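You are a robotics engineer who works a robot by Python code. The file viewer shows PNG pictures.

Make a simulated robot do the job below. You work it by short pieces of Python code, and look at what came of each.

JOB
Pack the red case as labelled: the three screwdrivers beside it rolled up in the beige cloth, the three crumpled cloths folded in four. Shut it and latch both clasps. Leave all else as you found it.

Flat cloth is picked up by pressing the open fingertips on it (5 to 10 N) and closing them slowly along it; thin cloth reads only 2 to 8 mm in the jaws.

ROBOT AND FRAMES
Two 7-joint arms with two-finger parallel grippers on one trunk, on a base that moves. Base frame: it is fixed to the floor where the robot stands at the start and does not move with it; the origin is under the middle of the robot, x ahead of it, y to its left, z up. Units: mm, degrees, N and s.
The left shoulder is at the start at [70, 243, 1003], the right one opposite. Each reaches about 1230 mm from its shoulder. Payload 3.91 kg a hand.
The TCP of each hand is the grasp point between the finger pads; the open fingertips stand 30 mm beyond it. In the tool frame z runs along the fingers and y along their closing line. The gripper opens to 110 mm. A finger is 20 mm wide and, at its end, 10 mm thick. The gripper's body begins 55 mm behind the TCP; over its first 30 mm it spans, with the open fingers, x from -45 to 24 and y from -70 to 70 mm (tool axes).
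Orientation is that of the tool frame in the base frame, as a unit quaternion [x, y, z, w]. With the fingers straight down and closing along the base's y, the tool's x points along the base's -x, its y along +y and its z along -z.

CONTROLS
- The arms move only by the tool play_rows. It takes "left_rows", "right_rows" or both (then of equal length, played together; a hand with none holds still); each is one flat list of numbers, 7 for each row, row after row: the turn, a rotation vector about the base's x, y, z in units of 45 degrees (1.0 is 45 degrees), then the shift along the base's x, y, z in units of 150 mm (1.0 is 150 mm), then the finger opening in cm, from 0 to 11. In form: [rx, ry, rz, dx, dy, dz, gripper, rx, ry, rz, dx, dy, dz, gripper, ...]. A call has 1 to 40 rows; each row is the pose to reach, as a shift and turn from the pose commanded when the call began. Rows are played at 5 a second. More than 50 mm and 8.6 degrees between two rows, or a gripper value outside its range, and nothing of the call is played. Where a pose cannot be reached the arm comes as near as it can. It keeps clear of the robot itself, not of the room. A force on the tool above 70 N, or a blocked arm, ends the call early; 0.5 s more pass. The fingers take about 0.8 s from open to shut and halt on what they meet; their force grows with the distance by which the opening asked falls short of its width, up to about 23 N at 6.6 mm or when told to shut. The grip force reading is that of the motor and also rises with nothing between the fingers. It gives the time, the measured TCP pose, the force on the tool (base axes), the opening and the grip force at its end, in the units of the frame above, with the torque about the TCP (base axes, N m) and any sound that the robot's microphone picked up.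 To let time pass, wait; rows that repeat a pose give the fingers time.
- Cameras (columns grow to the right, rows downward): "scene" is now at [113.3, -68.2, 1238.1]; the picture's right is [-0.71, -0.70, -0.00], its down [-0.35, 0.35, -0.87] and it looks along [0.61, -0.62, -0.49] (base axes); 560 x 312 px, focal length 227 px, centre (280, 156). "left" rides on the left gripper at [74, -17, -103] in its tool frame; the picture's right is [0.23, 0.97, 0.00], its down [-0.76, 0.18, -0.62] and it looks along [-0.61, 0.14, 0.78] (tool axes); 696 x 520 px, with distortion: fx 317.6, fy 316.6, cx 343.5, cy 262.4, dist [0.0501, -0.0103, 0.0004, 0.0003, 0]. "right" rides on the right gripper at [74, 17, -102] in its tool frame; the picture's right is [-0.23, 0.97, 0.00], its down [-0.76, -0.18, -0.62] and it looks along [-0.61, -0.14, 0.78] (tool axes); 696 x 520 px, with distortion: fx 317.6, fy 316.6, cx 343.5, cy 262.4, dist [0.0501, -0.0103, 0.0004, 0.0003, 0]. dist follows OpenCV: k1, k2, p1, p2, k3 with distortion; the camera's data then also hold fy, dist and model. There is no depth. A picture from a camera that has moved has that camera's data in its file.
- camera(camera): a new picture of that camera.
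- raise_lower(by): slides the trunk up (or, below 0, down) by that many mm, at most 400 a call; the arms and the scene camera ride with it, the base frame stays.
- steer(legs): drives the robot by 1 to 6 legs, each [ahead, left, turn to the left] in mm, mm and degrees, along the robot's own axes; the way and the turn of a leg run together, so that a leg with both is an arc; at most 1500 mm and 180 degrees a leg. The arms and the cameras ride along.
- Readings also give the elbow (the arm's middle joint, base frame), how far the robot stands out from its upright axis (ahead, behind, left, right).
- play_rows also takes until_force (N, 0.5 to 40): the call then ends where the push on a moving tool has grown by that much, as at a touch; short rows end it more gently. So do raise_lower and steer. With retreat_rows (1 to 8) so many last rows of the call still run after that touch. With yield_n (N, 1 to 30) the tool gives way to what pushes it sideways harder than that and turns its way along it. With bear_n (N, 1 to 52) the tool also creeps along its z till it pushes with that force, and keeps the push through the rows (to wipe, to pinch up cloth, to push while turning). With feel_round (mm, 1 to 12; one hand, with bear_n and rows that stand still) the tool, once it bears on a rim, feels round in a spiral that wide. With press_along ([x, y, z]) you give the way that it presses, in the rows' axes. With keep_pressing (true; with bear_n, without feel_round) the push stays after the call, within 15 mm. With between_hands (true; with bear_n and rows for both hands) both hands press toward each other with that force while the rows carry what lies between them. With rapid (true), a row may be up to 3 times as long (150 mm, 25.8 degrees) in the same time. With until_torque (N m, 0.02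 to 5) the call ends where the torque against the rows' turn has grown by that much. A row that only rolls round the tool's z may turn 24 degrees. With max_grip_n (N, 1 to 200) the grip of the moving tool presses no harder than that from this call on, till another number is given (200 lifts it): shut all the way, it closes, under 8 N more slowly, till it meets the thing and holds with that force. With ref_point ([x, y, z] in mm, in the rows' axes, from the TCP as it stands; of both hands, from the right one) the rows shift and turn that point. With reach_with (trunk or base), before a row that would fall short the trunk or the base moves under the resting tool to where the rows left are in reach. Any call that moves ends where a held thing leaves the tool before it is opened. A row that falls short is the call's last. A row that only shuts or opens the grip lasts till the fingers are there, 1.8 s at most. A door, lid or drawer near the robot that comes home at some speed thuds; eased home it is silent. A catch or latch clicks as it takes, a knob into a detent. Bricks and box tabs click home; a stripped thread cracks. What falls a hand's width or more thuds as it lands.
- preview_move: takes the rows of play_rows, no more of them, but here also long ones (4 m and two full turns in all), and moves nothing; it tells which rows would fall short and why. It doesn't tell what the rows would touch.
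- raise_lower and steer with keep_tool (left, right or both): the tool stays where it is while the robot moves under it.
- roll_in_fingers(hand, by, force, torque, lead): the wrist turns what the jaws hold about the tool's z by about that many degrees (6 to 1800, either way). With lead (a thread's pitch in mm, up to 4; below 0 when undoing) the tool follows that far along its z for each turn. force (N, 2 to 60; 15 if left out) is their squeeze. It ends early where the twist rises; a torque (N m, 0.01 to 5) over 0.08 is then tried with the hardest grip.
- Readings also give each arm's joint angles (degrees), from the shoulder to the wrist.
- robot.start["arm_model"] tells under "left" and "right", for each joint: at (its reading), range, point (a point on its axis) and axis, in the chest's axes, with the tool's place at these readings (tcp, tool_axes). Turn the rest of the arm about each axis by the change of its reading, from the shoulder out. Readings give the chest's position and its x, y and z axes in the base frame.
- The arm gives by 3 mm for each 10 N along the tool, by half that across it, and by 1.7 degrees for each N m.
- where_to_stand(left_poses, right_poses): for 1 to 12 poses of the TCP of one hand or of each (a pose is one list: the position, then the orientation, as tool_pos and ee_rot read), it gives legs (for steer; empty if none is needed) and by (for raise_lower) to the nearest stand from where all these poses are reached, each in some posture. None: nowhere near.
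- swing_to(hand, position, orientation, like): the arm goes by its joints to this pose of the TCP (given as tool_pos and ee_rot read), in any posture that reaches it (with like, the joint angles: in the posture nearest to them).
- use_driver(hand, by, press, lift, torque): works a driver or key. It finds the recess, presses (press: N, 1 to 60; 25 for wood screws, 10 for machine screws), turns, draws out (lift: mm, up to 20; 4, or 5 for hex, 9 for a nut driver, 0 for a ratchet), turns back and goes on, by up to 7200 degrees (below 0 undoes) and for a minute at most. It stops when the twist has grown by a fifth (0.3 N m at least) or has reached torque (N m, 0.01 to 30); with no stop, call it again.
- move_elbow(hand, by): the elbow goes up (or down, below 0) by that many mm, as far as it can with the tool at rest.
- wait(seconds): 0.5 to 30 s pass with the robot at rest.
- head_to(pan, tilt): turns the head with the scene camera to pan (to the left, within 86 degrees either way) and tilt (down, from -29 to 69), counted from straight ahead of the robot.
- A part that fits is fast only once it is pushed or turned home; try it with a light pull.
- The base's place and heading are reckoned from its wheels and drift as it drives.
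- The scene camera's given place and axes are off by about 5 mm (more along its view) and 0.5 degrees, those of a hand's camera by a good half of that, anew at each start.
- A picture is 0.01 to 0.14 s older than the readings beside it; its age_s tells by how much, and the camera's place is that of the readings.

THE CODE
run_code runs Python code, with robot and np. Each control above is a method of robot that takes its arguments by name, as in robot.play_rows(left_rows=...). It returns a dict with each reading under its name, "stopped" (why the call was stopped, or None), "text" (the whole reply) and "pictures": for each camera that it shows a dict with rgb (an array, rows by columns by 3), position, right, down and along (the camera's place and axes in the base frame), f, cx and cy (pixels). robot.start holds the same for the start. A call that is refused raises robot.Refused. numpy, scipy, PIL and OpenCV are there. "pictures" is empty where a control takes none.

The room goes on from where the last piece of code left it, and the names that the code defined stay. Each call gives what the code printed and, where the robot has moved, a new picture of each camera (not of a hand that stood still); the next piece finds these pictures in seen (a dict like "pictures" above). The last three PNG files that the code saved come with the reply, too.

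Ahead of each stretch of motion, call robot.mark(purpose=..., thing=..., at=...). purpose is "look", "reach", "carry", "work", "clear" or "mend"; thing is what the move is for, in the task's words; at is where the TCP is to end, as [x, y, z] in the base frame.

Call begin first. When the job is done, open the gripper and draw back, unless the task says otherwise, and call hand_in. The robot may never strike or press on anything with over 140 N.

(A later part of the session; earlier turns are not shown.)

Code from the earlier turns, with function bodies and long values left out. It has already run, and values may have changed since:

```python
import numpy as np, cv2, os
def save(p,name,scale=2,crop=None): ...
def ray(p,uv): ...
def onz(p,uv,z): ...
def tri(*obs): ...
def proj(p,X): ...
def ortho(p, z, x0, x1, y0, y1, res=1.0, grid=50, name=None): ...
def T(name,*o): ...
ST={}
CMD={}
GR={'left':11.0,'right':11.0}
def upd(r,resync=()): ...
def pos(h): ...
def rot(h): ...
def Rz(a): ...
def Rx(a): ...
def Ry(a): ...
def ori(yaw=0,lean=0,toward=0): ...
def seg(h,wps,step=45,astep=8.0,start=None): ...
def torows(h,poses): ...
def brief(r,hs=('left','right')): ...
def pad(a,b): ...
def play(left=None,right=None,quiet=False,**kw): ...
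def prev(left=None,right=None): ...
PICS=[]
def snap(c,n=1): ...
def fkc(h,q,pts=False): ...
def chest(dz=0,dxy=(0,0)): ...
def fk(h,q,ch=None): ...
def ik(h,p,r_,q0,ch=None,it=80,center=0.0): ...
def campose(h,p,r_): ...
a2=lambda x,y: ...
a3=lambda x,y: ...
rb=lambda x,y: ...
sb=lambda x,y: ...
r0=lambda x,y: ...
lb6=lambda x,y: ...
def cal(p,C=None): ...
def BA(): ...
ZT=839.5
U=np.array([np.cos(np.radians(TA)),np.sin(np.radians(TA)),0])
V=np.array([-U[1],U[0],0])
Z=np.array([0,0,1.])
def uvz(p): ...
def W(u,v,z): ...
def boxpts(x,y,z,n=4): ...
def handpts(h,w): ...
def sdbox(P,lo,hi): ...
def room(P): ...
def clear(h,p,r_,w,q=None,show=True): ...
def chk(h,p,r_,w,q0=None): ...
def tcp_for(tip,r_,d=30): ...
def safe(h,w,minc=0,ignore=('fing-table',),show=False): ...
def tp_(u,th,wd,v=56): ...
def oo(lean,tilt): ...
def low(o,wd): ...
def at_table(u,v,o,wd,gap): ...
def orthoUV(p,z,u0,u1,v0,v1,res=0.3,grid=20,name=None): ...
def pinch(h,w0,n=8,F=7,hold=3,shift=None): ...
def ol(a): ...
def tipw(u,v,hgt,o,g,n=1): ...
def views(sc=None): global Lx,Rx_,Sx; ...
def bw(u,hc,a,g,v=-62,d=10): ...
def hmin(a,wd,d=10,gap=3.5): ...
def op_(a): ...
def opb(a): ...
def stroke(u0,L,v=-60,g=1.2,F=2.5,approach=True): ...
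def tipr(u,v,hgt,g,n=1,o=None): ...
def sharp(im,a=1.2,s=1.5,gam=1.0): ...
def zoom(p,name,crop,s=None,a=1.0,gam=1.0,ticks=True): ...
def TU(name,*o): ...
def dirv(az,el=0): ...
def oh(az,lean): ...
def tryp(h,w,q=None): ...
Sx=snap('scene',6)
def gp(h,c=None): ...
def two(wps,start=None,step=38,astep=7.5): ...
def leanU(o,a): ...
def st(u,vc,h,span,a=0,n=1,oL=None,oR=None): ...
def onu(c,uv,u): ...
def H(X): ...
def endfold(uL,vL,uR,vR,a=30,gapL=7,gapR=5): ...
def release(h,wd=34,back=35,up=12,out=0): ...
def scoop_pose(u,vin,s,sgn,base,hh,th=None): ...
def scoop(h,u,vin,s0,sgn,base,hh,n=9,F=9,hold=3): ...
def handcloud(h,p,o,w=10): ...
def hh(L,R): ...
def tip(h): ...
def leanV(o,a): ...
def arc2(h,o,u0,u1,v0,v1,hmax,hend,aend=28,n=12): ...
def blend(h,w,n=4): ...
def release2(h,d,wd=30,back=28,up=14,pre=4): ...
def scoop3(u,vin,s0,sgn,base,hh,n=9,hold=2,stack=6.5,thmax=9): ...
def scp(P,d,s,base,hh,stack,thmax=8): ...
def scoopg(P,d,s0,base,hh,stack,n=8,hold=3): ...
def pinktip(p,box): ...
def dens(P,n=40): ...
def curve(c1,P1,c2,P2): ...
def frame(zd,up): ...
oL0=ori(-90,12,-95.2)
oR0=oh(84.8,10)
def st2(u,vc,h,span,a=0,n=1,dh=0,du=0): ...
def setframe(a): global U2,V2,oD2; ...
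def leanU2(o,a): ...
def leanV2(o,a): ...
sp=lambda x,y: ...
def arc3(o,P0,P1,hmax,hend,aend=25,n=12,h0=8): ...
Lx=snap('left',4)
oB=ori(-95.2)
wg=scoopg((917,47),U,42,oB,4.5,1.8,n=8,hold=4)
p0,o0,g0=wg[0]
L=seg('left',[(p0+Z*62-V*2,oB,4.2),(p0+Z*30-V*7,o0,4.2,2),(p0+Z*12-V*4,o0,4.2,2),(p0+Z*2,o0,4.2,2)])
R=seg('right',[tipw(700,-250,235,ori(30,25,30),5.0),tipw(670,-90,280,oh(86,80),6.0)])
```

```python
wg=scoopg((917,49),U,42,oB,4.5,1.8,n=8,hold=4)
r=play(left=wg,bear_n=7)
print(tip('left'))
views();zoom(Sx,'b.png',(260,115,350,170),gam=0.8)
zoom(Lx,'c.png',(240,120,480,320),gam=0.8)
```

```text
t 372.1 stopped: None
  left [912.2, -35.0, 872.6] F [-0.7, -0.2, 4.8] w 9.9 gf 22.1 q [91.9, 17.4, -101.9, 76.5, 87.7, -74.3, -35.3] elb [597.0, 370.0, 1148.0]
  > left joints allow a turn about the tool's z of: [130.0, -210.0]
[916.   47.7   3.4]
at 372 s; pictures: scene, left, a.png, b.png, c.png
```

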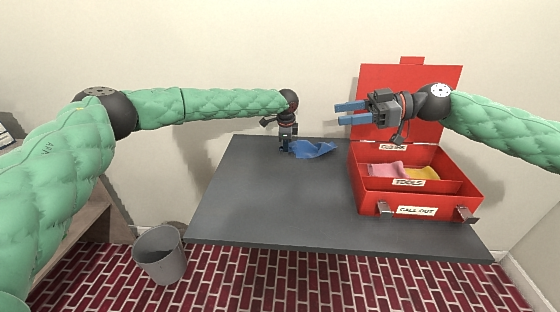

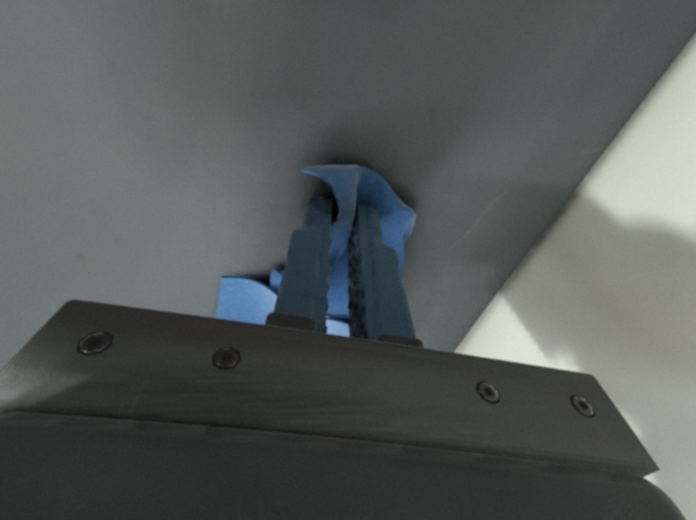

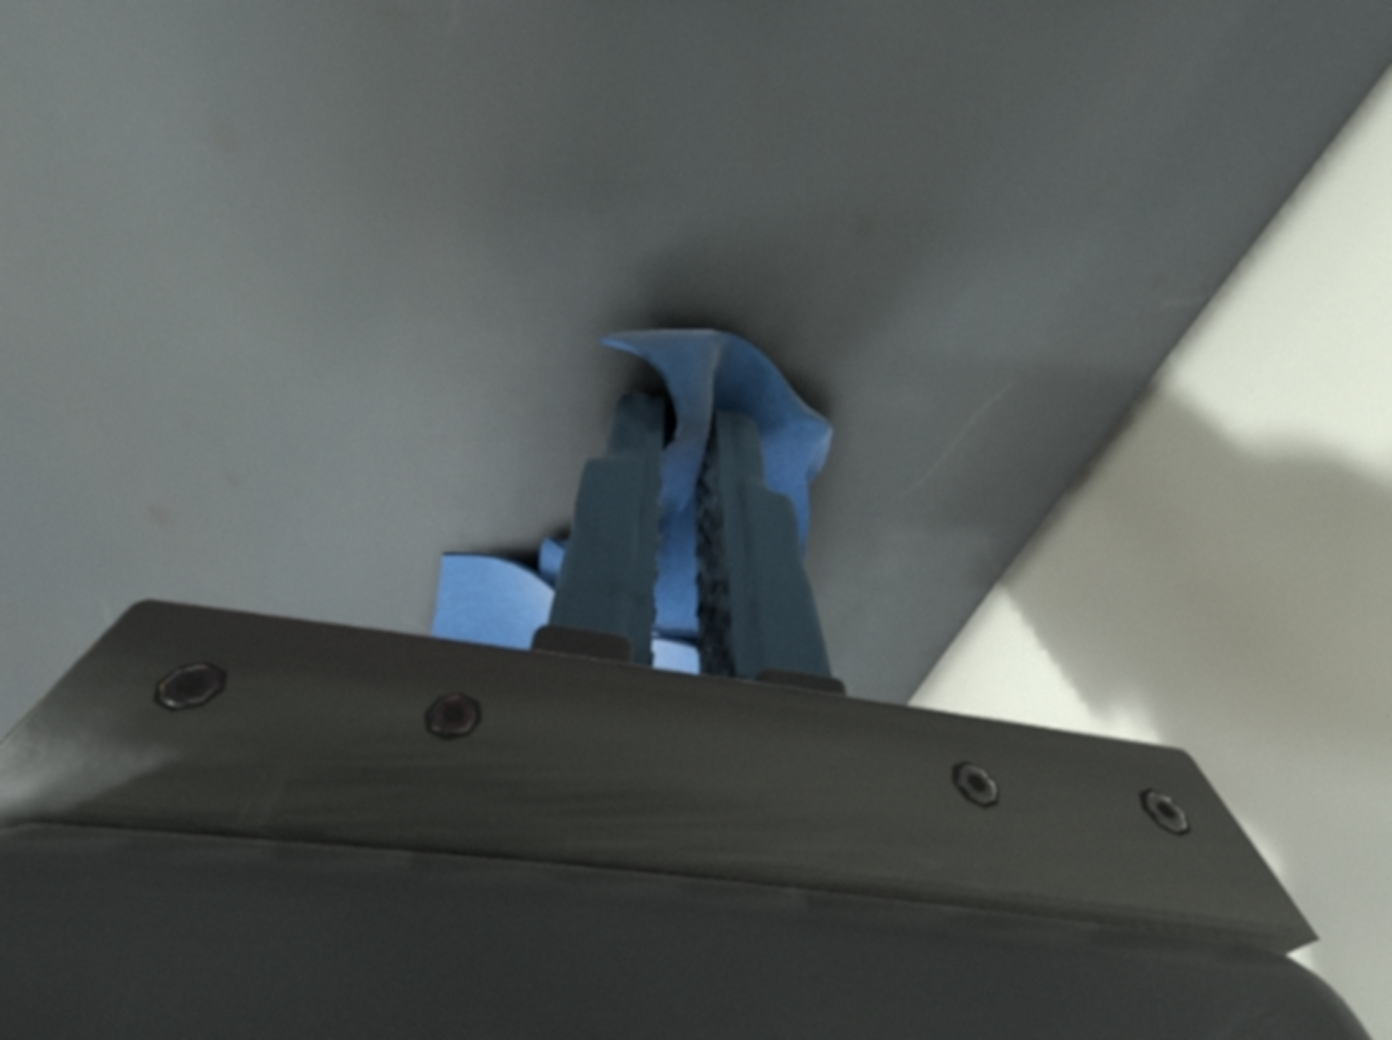

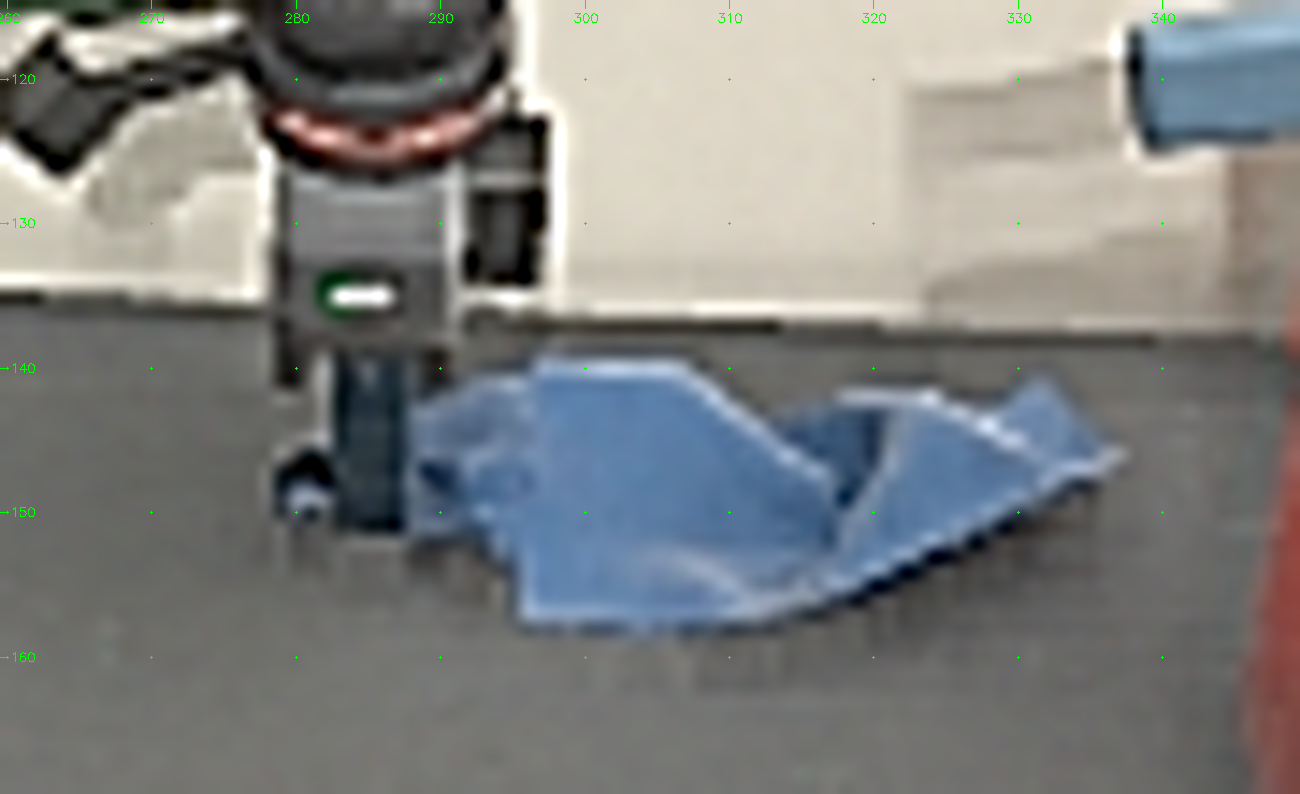

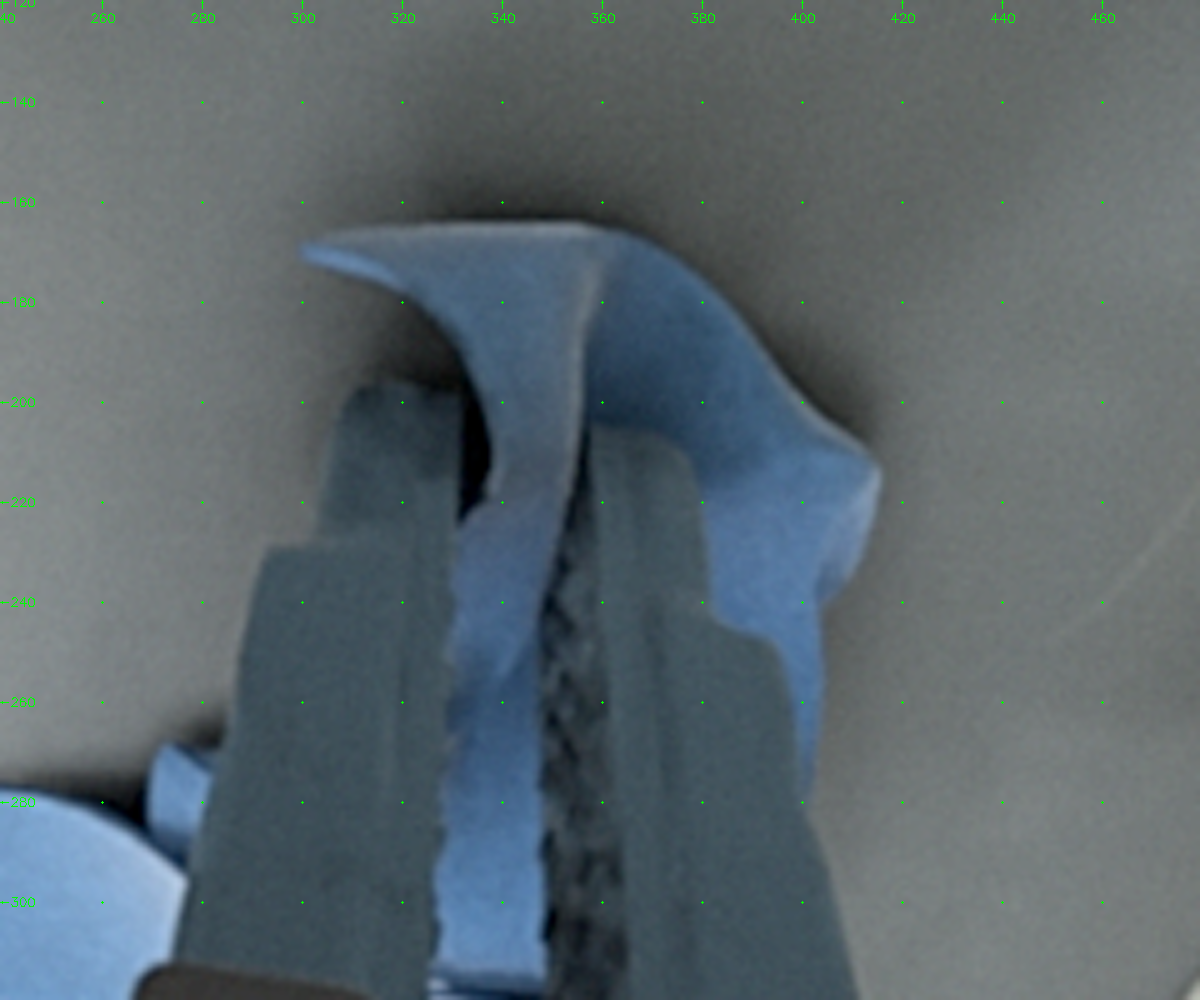

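```python
w=seg('left',[tipw(915,49,25,oB,0,2),tipw(895,60,110,oB,0,4)])
safe('left',w)
robot.mark(purpose='carry',thing='blue cloth',at=tipw(715,170,470,oB,0)[0].round().tolist())
r=play(left=w)
views();zoom(Sx,'b.png',(250,95,350,170),gam=0.8)
zoom(Lx,'c.png',(240,120,480,320),gam=0.8)
```

```text
left rows 6 worst ('body-wall', np.float64(55.499999999999886), 1) ikerr 0.4 qend [ 97.  18. -98.  76.  98. -86. -38.]
t 373.8 stopped: None
  left [897.6, -22.0, 976.9] F [-0.8, 0.0, -0.7] w 9.9 gf 22.1 q [96.7, 18.0, -98.2, 75.2, 97.9, -86.0, -38.9] elb [593.0, 375.0, 1198.0]
  > left joints allow a turn about the tool's z of: [130.0, -210.0]
at 374 s; pictures: scene, left, a.png, b.png, c.png
```

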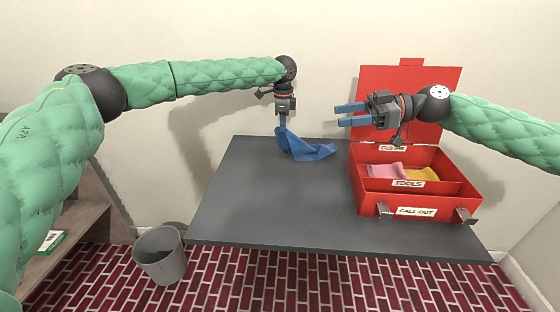

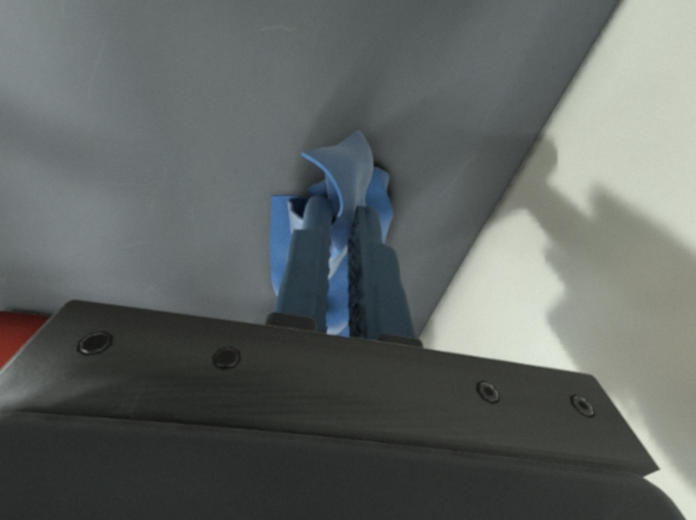

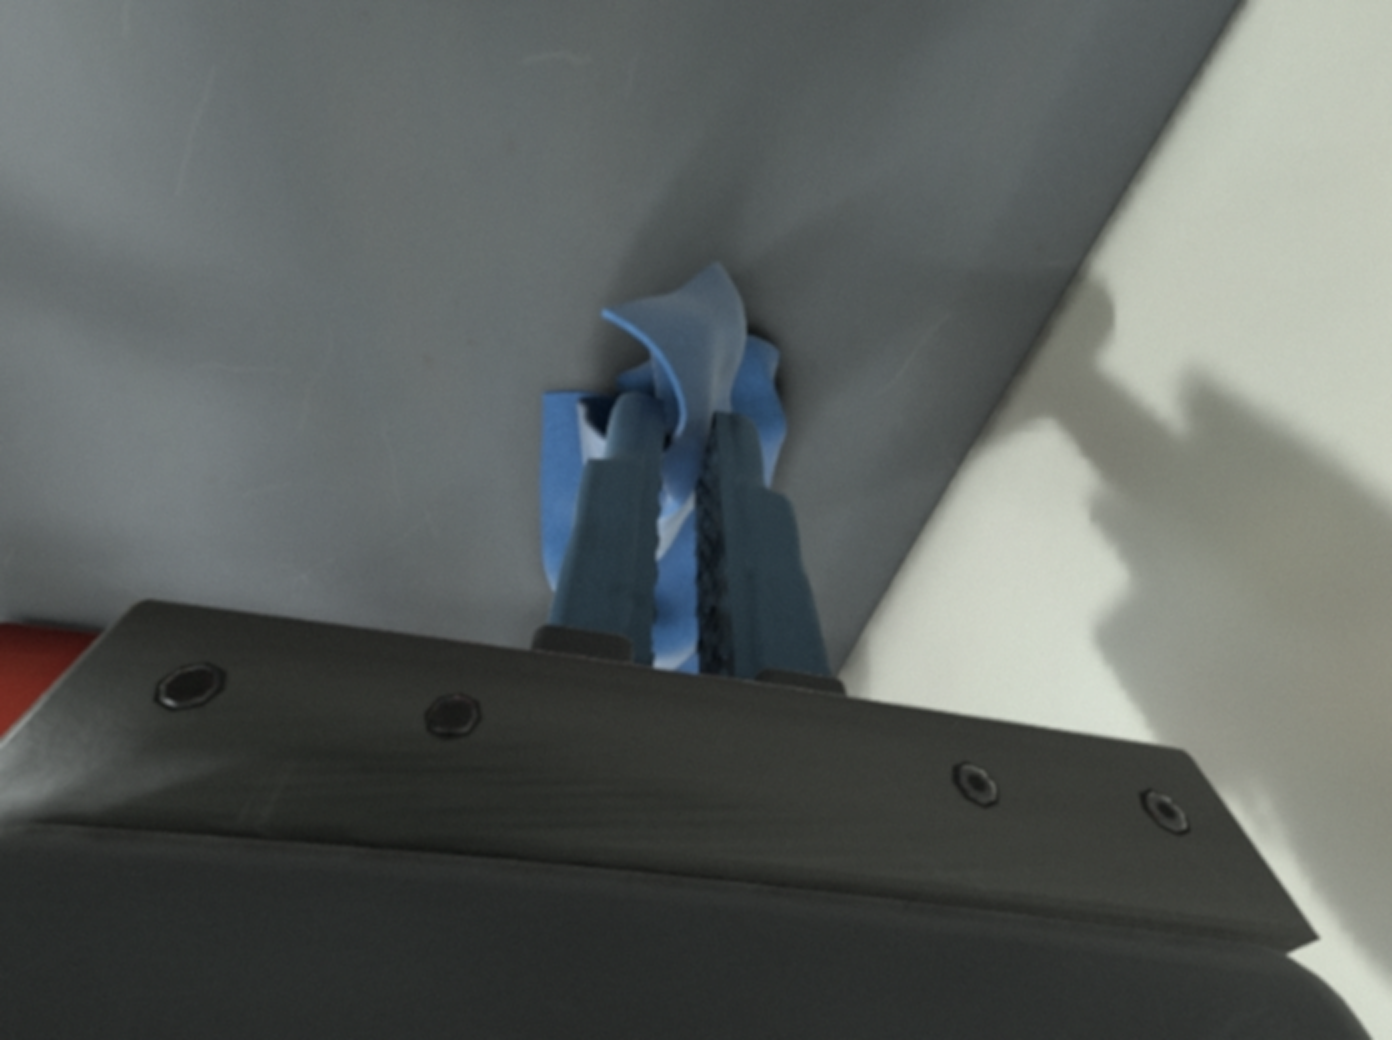

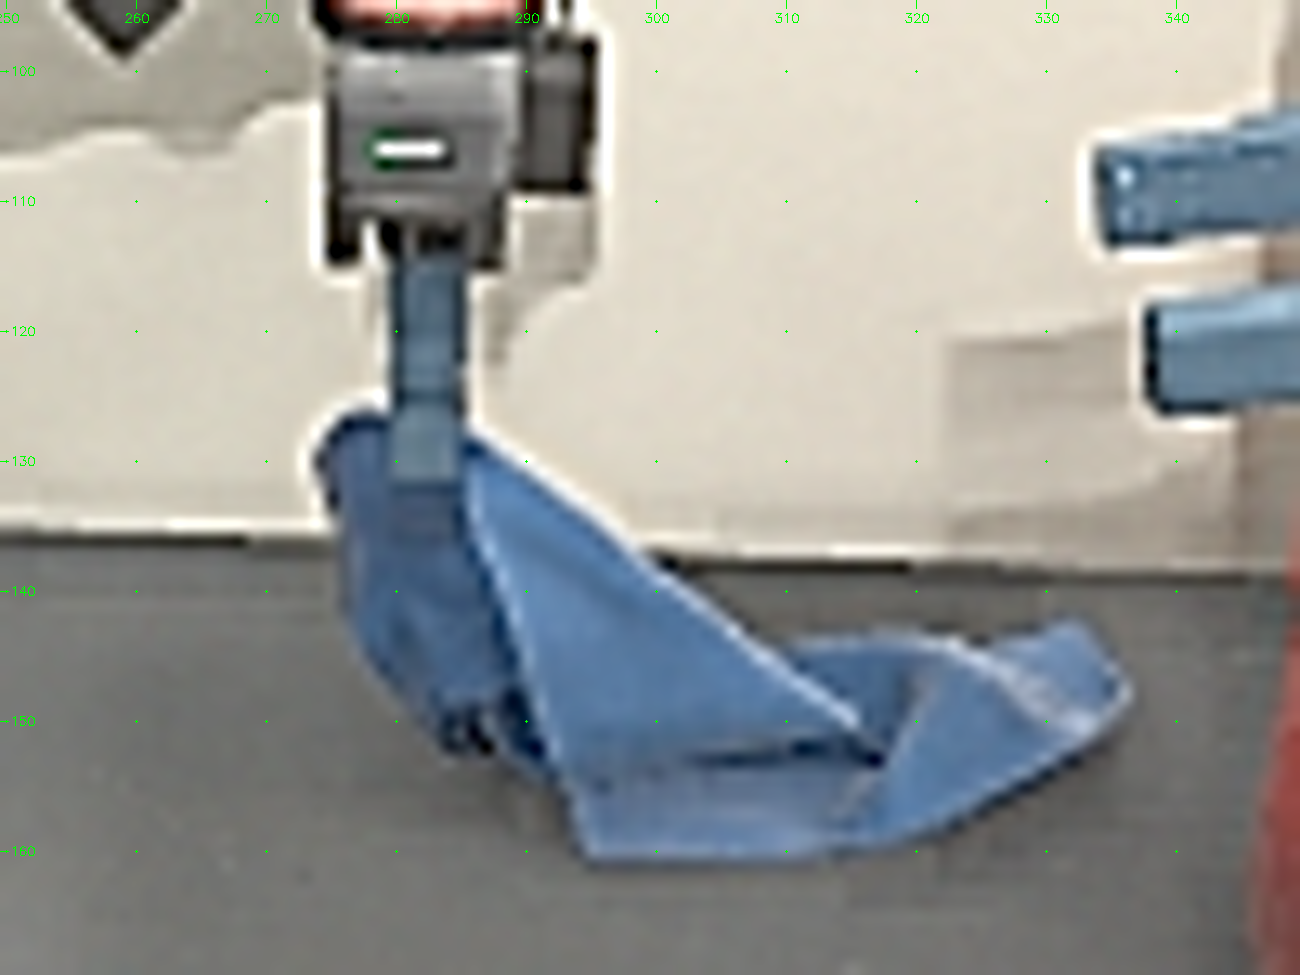

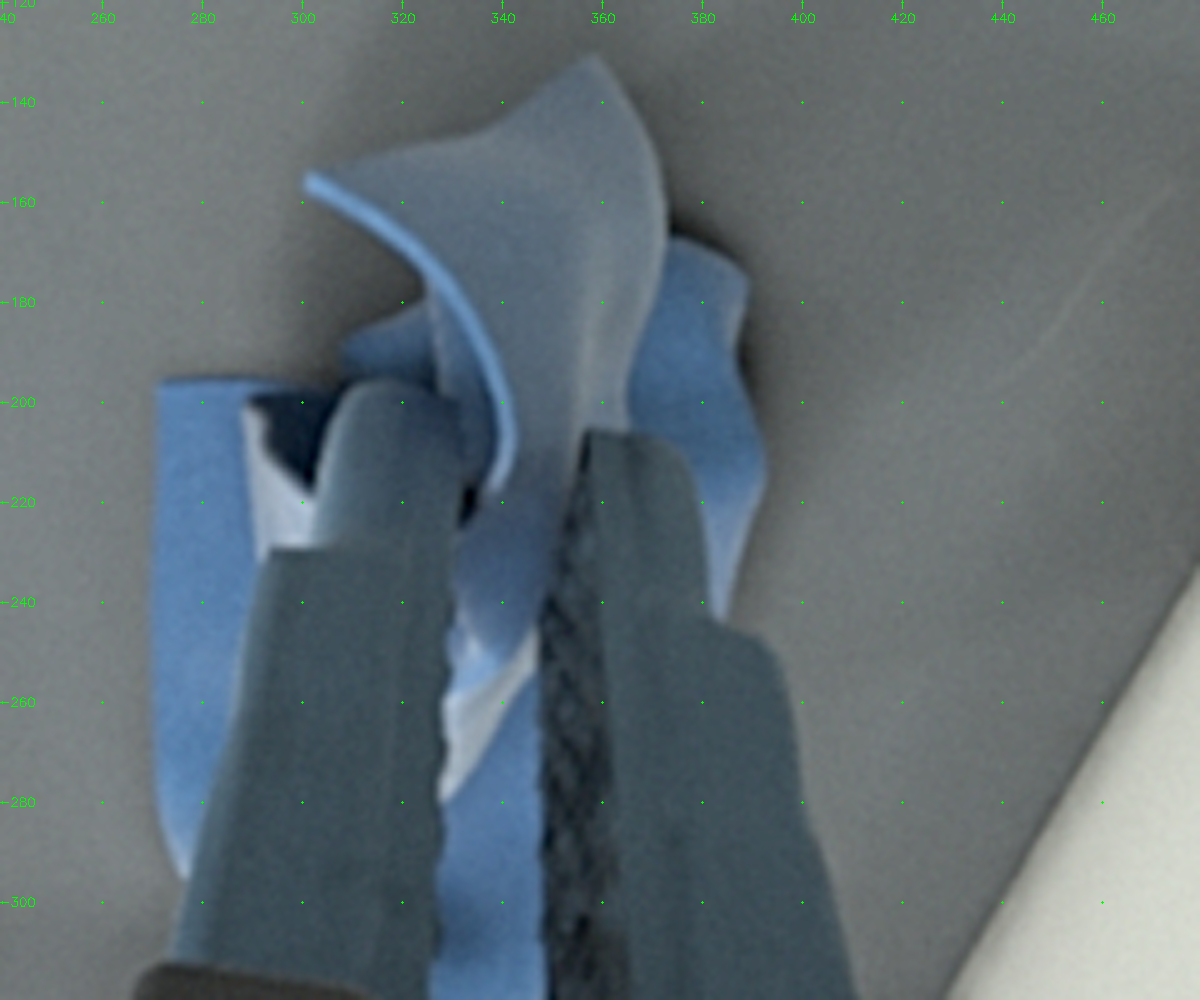

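```python
w=seg('left',[tipw(850,80,230,oB,0,5),tipw(780,125,370,oB,0,6),tipw(715,170,468,oB,0,5)])
safe('left',w)
print(hh(w,[CMD['right']+(GR['right'],)]))
r=play(left=w)
views();zoom(Sx,'c.png',(190,0,330,170),gam=0.8)
```

```text
left rows 16 worst ('body-wall', np.float64(84.5), 0) ikerr 0.0 qend [ 119.   34.  -87.   93.  115. -107.  -32.]
(140, 3)
t 378.2 stopped: None
  left [728.5, 105.3, 1334.6] F [-0.6, -0.2, -0.7] w 9.9 gf 22.2 q [121.0, 33.8, -91.4, 92.3, 117.1, -104.6, -33.7] elb [473.0, 512.0, 1383.0]
  > left joints allow a turn about the tool's z of: [140.0, -230.0]
at 378 s; pictures: scene, left, a.png, b.png, c.png
```

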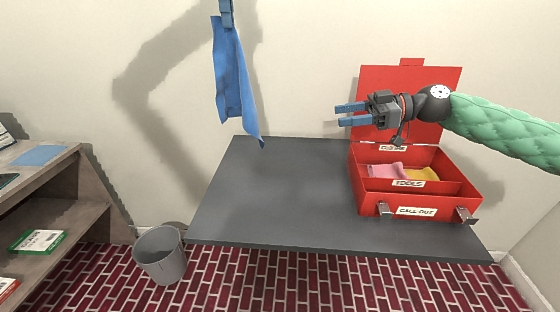

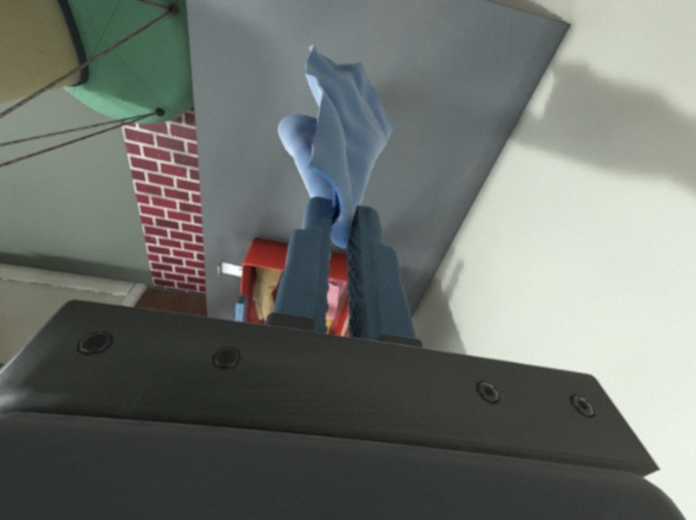

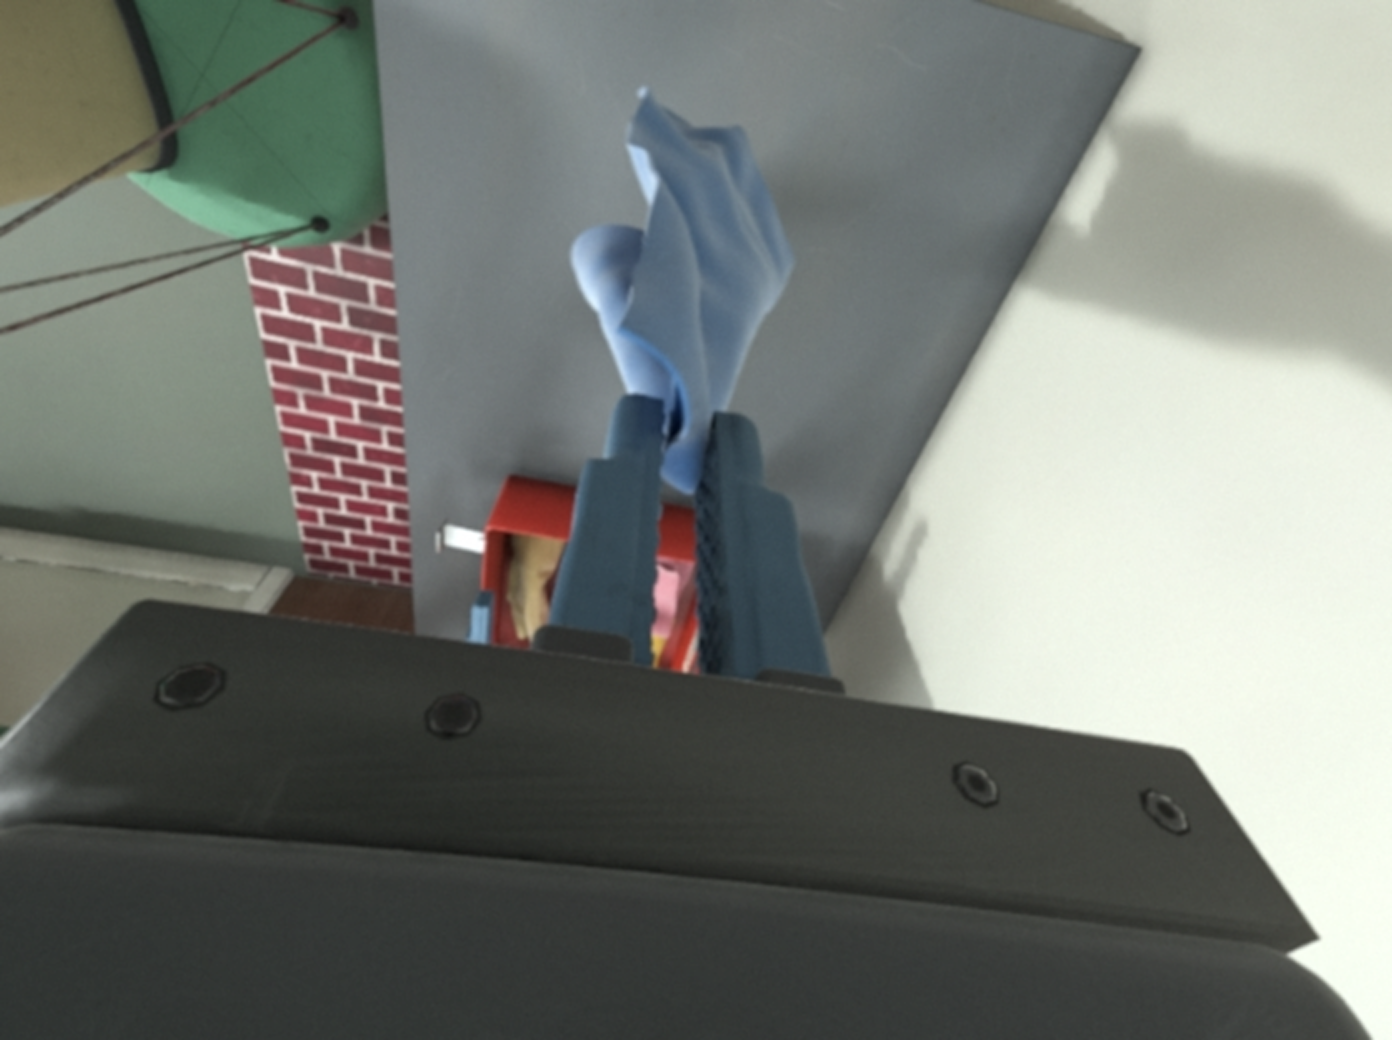

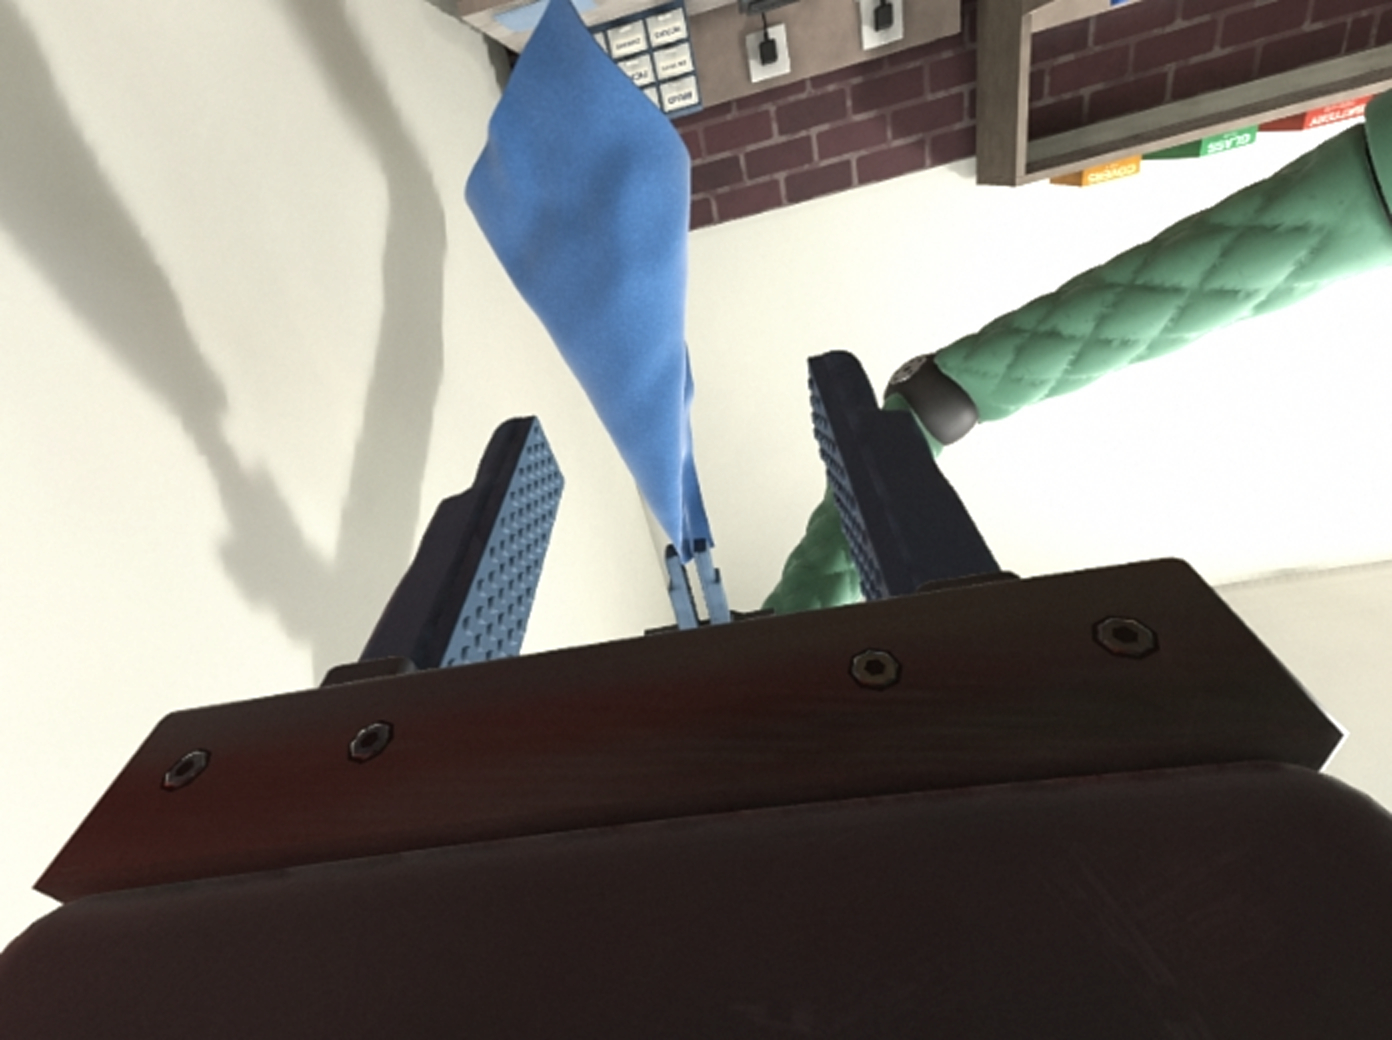

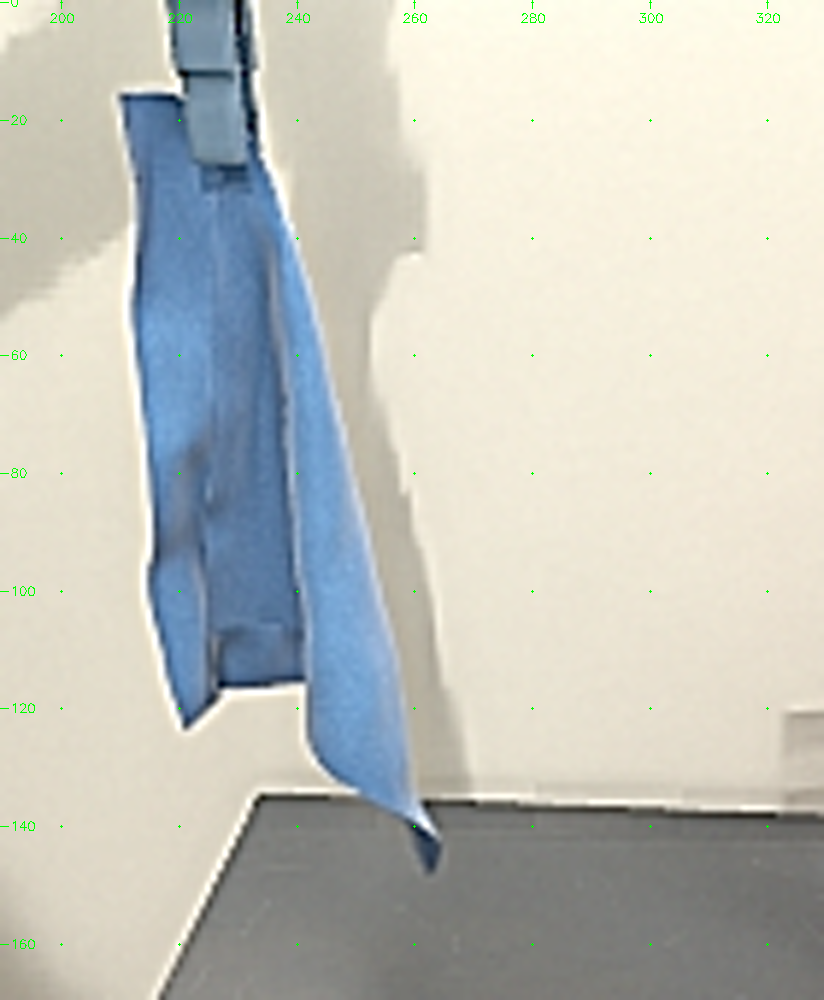

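```python
Lx=snap('left',4);Rx_=snap('right',4);Sx=snap('scene',8)
zoom(Lx,'a.png',(260,30,420,260),gam=0.9)
zoom(Rx_,'b.png',(220,0,380,300),gam=0.8)
zoom(Sx,'c.png',(200,70,280,155),gam=0.8)
```

```text
at 380 s; pictures: a.png, b.png, c.png
```

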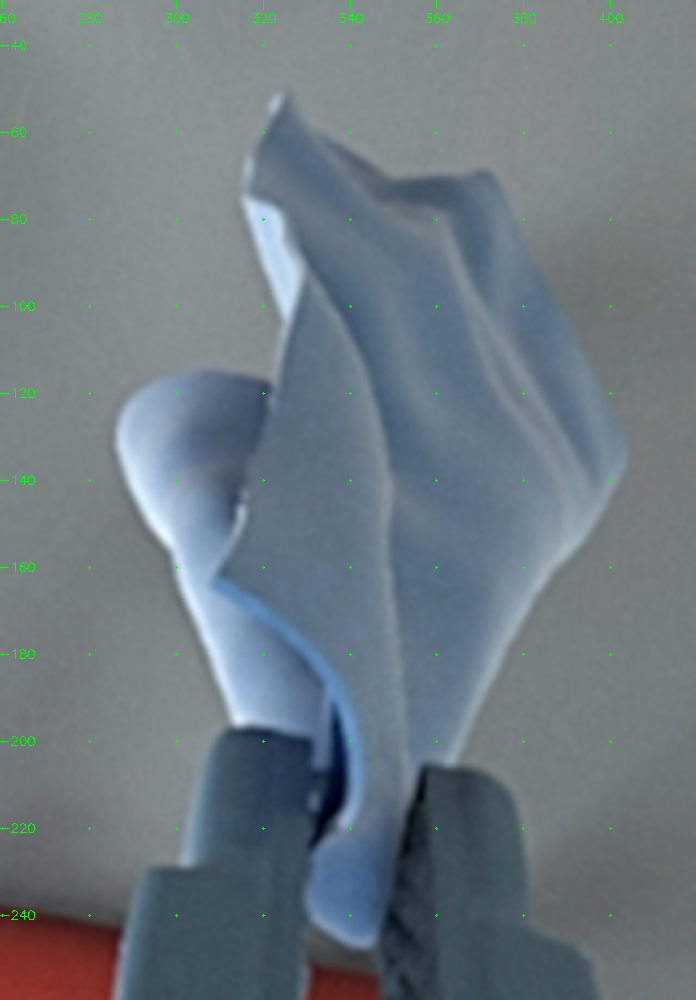

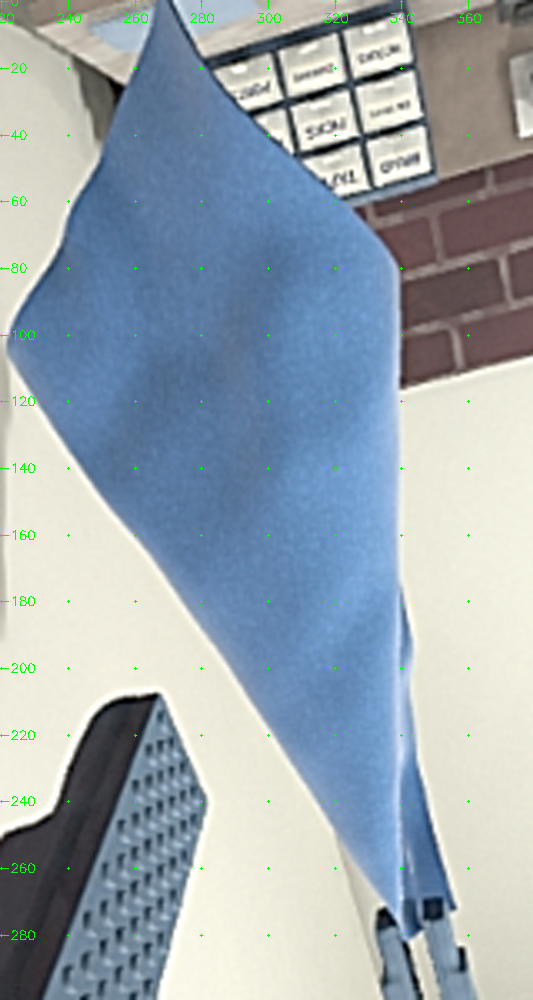

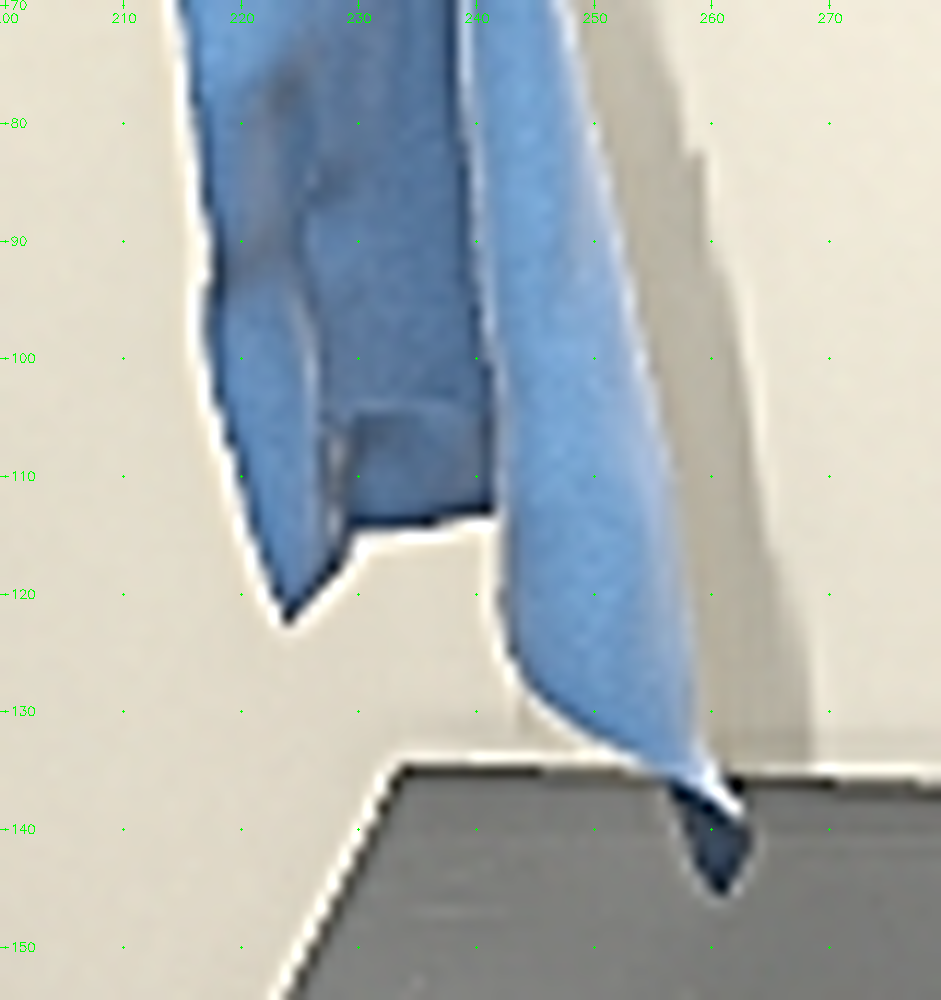

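```python
Lx=snap('left',1);Sx=snap('scene',2);Rx_=snap('right',1)
print(ST.get('time'))
zoom(Lx,'a.png',(280,30,420,180),gam=0.9)
zoom(Sx,'c.png',(200,70,280,155),gam=0.8)
```

```text
378.2
at 380 s; pictures: a.png, c.png
```

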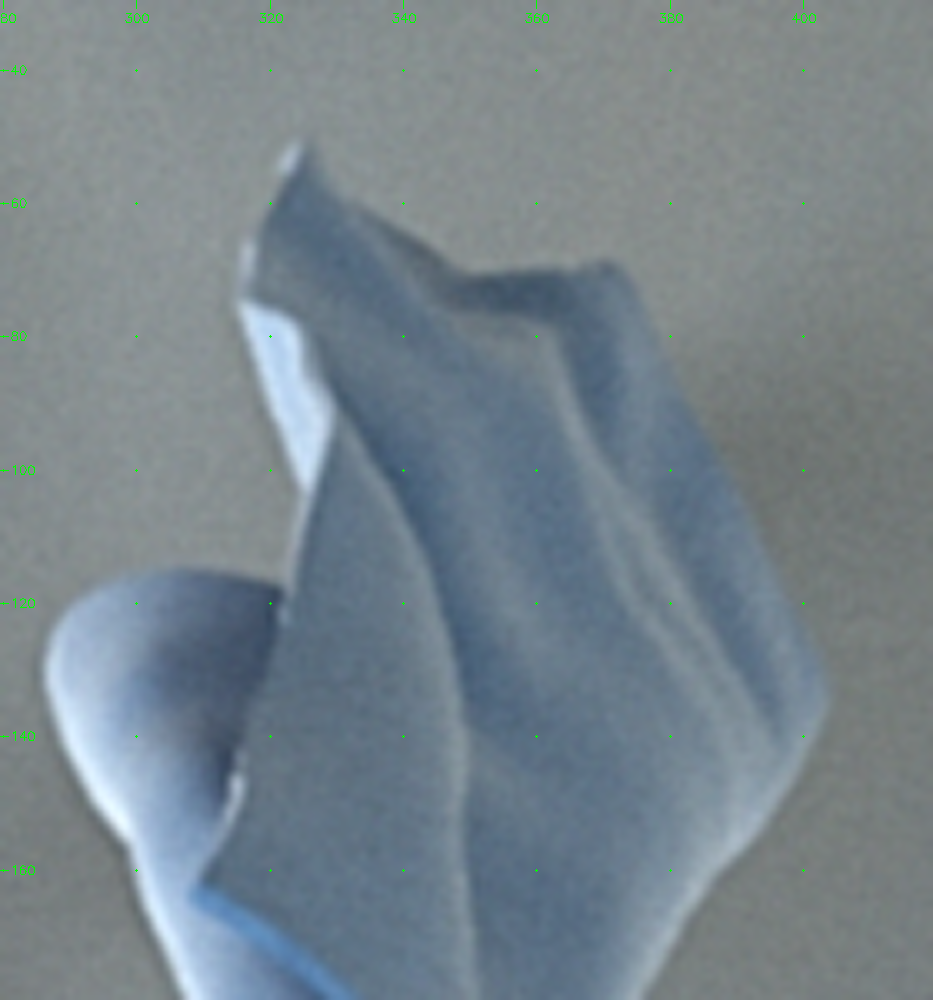

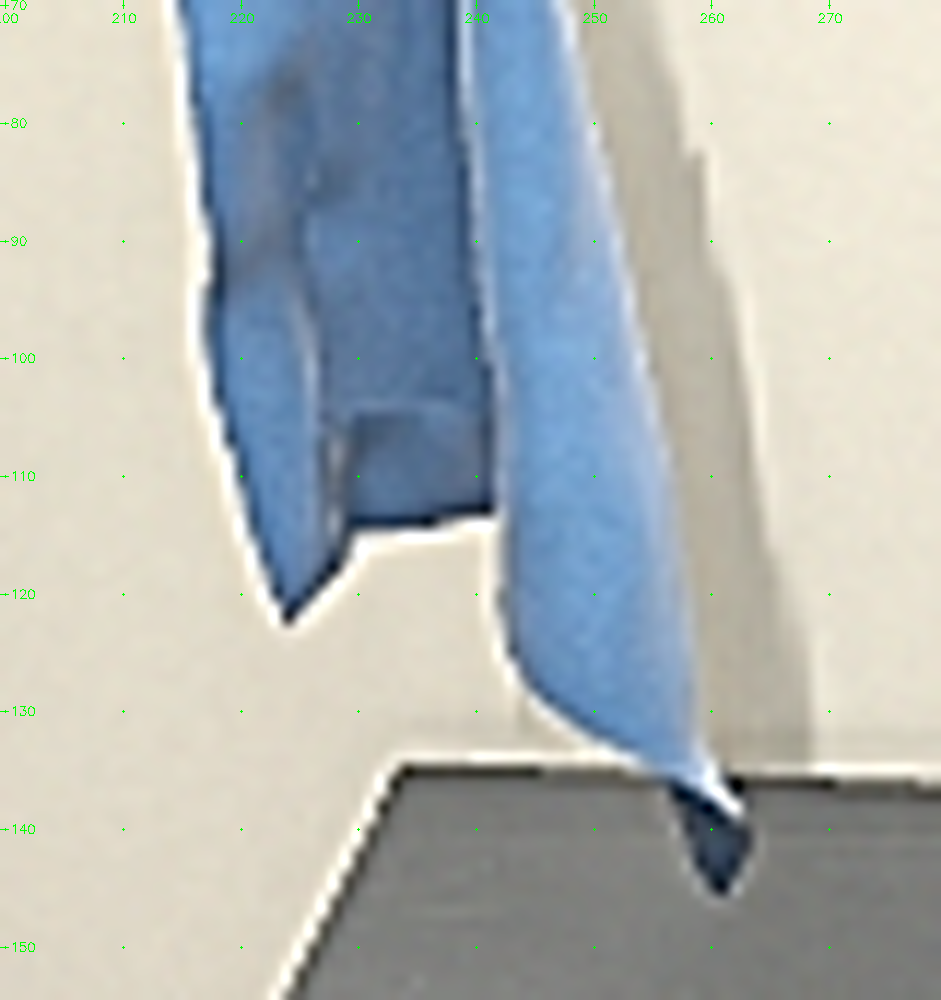

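```python
B=TU('B',(Lx,(324.5,51)),(Sx,(224,122.5)))
A=TU('A',(Lx,(308.5,163)),(Sx,(210.5,16)))
print('bottom edge')
curve(Lx,[(333,60),(340,65),(348,70),(360,70),(372,68.5)],Sx,[(224,122.5),(227,119),(230,114.5),(236,114),(242,113)])
print('e1')
curve(Lx,[(319,60),(316,74),(325,79),(330,91),(324,110),(316,145)],Sx,[(224,122.5),(220,112),(217,96),(217,88),(215,72),(212.5,50),(212.5,30),(210.5,16)])
TU('fold far',(Lx,(404,134)),(Rx_,(221,103)))
TU('lobe',(Lx,(287,130)),(Rx_,(339,78)))
print(H(onu(Sx,(261,145),740)),np.linalg.norm(A-B))
```

```text
B uvh [687.  211.8 247.5] [3.3, 3.3]
A uvh [695.3 207.2 496.6] [4.0, 4.0]
bottom edge
   [697.2 205.  257.9] [0.0, 0.0]
   [704.1 203.  260.3] [0.0, 0.0]
   [712.  201.1 259.7] [0.1, 0.1]
   [722.9 203.  254.8] [0.1, 0.1]
   [733.9 205.8 249.7] [0.0, 0.0]
e1
   [690.6 218.7 393. ] [0.0, 0.0]
   [691.6 217.2 425.8] [0.1, 0.1]
   [696.3 217.6 436.4] [0.1, 0.1]
   [699.4 216.2 450.1] [0.1, 0.1]
   [698.3 212.7 466.7] [0.1, 0.1]
   [697.4 210.4 495.5] [1.5, 1.5]
fold far uvh [792.5 147.9 213.8] [0.9, 0.9]
lobe uvh [662.3 124.4 220.6] [2.7, 2.7]
[740.  126.2 145.4] 249.28058488378102
at 380 s; pictures: none, as the robot has not moved
```

```python
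oL1=ori(-5.2)
L=seg('left',[tipw(715,170,485,oL1,0,14)])
oR1=oh(70,80)
R=seg('right',[tipw(648,45,290,oR1,5.5,14)])
safe('left',L);safe('right',R);print(hh(L,R))
assert hh(L,R)[0]>10
robot.mark(purpose='reach',thing='second corner of blue cloth',at=tipw(680,165,275,oR1,0)[0].round().tolist())
r=play(left=L,right=R)
import time
time.sleep(2.5)
views();zoom(Sx,'c.png',(190,0,330,170),gam=0.8)
```

```text
left rows 14 worst ('body-wall', np.float64(239.8785644156793), 5) ikerr 0.2 qend [ 132.   32. -105.   91.  125.  -98.   52.]
right rows 14 worst ('cam-case', np.float64(97.35703792569097), 0) ikerr 0.3 qend [ 118.   55. -118.  130.  110.    4.  -11.]
(220, 13)
t 383.8 stopped: None
  left [728.2, 105.6, 1352.4] F [-0.3, -0.1, -0.6] w 9.9 gf 21.7 q [131.3, 32.2, -104.6, 91.0, 124.6, -98.1, 51.3] elb [434.0, 500.0, 1449.0]
  right [638.9, -42.0, 1133.5] F [0.3, -0.1, 0.5] w 55.1 gf 0.0 q [115.9, 54.9, -116.9, 130.2, 112.9, 3.6, -14.6] elb [382.0, -666.0, 1274.0]
  > left joints allow a turn about the tool's z of: [230.0, -140.0]
  > right joints allow a turn about the tool's z of: [240.0, -180.0]
at 386 s; pictures: scene, right, left, a.png, b.png, c.png
```

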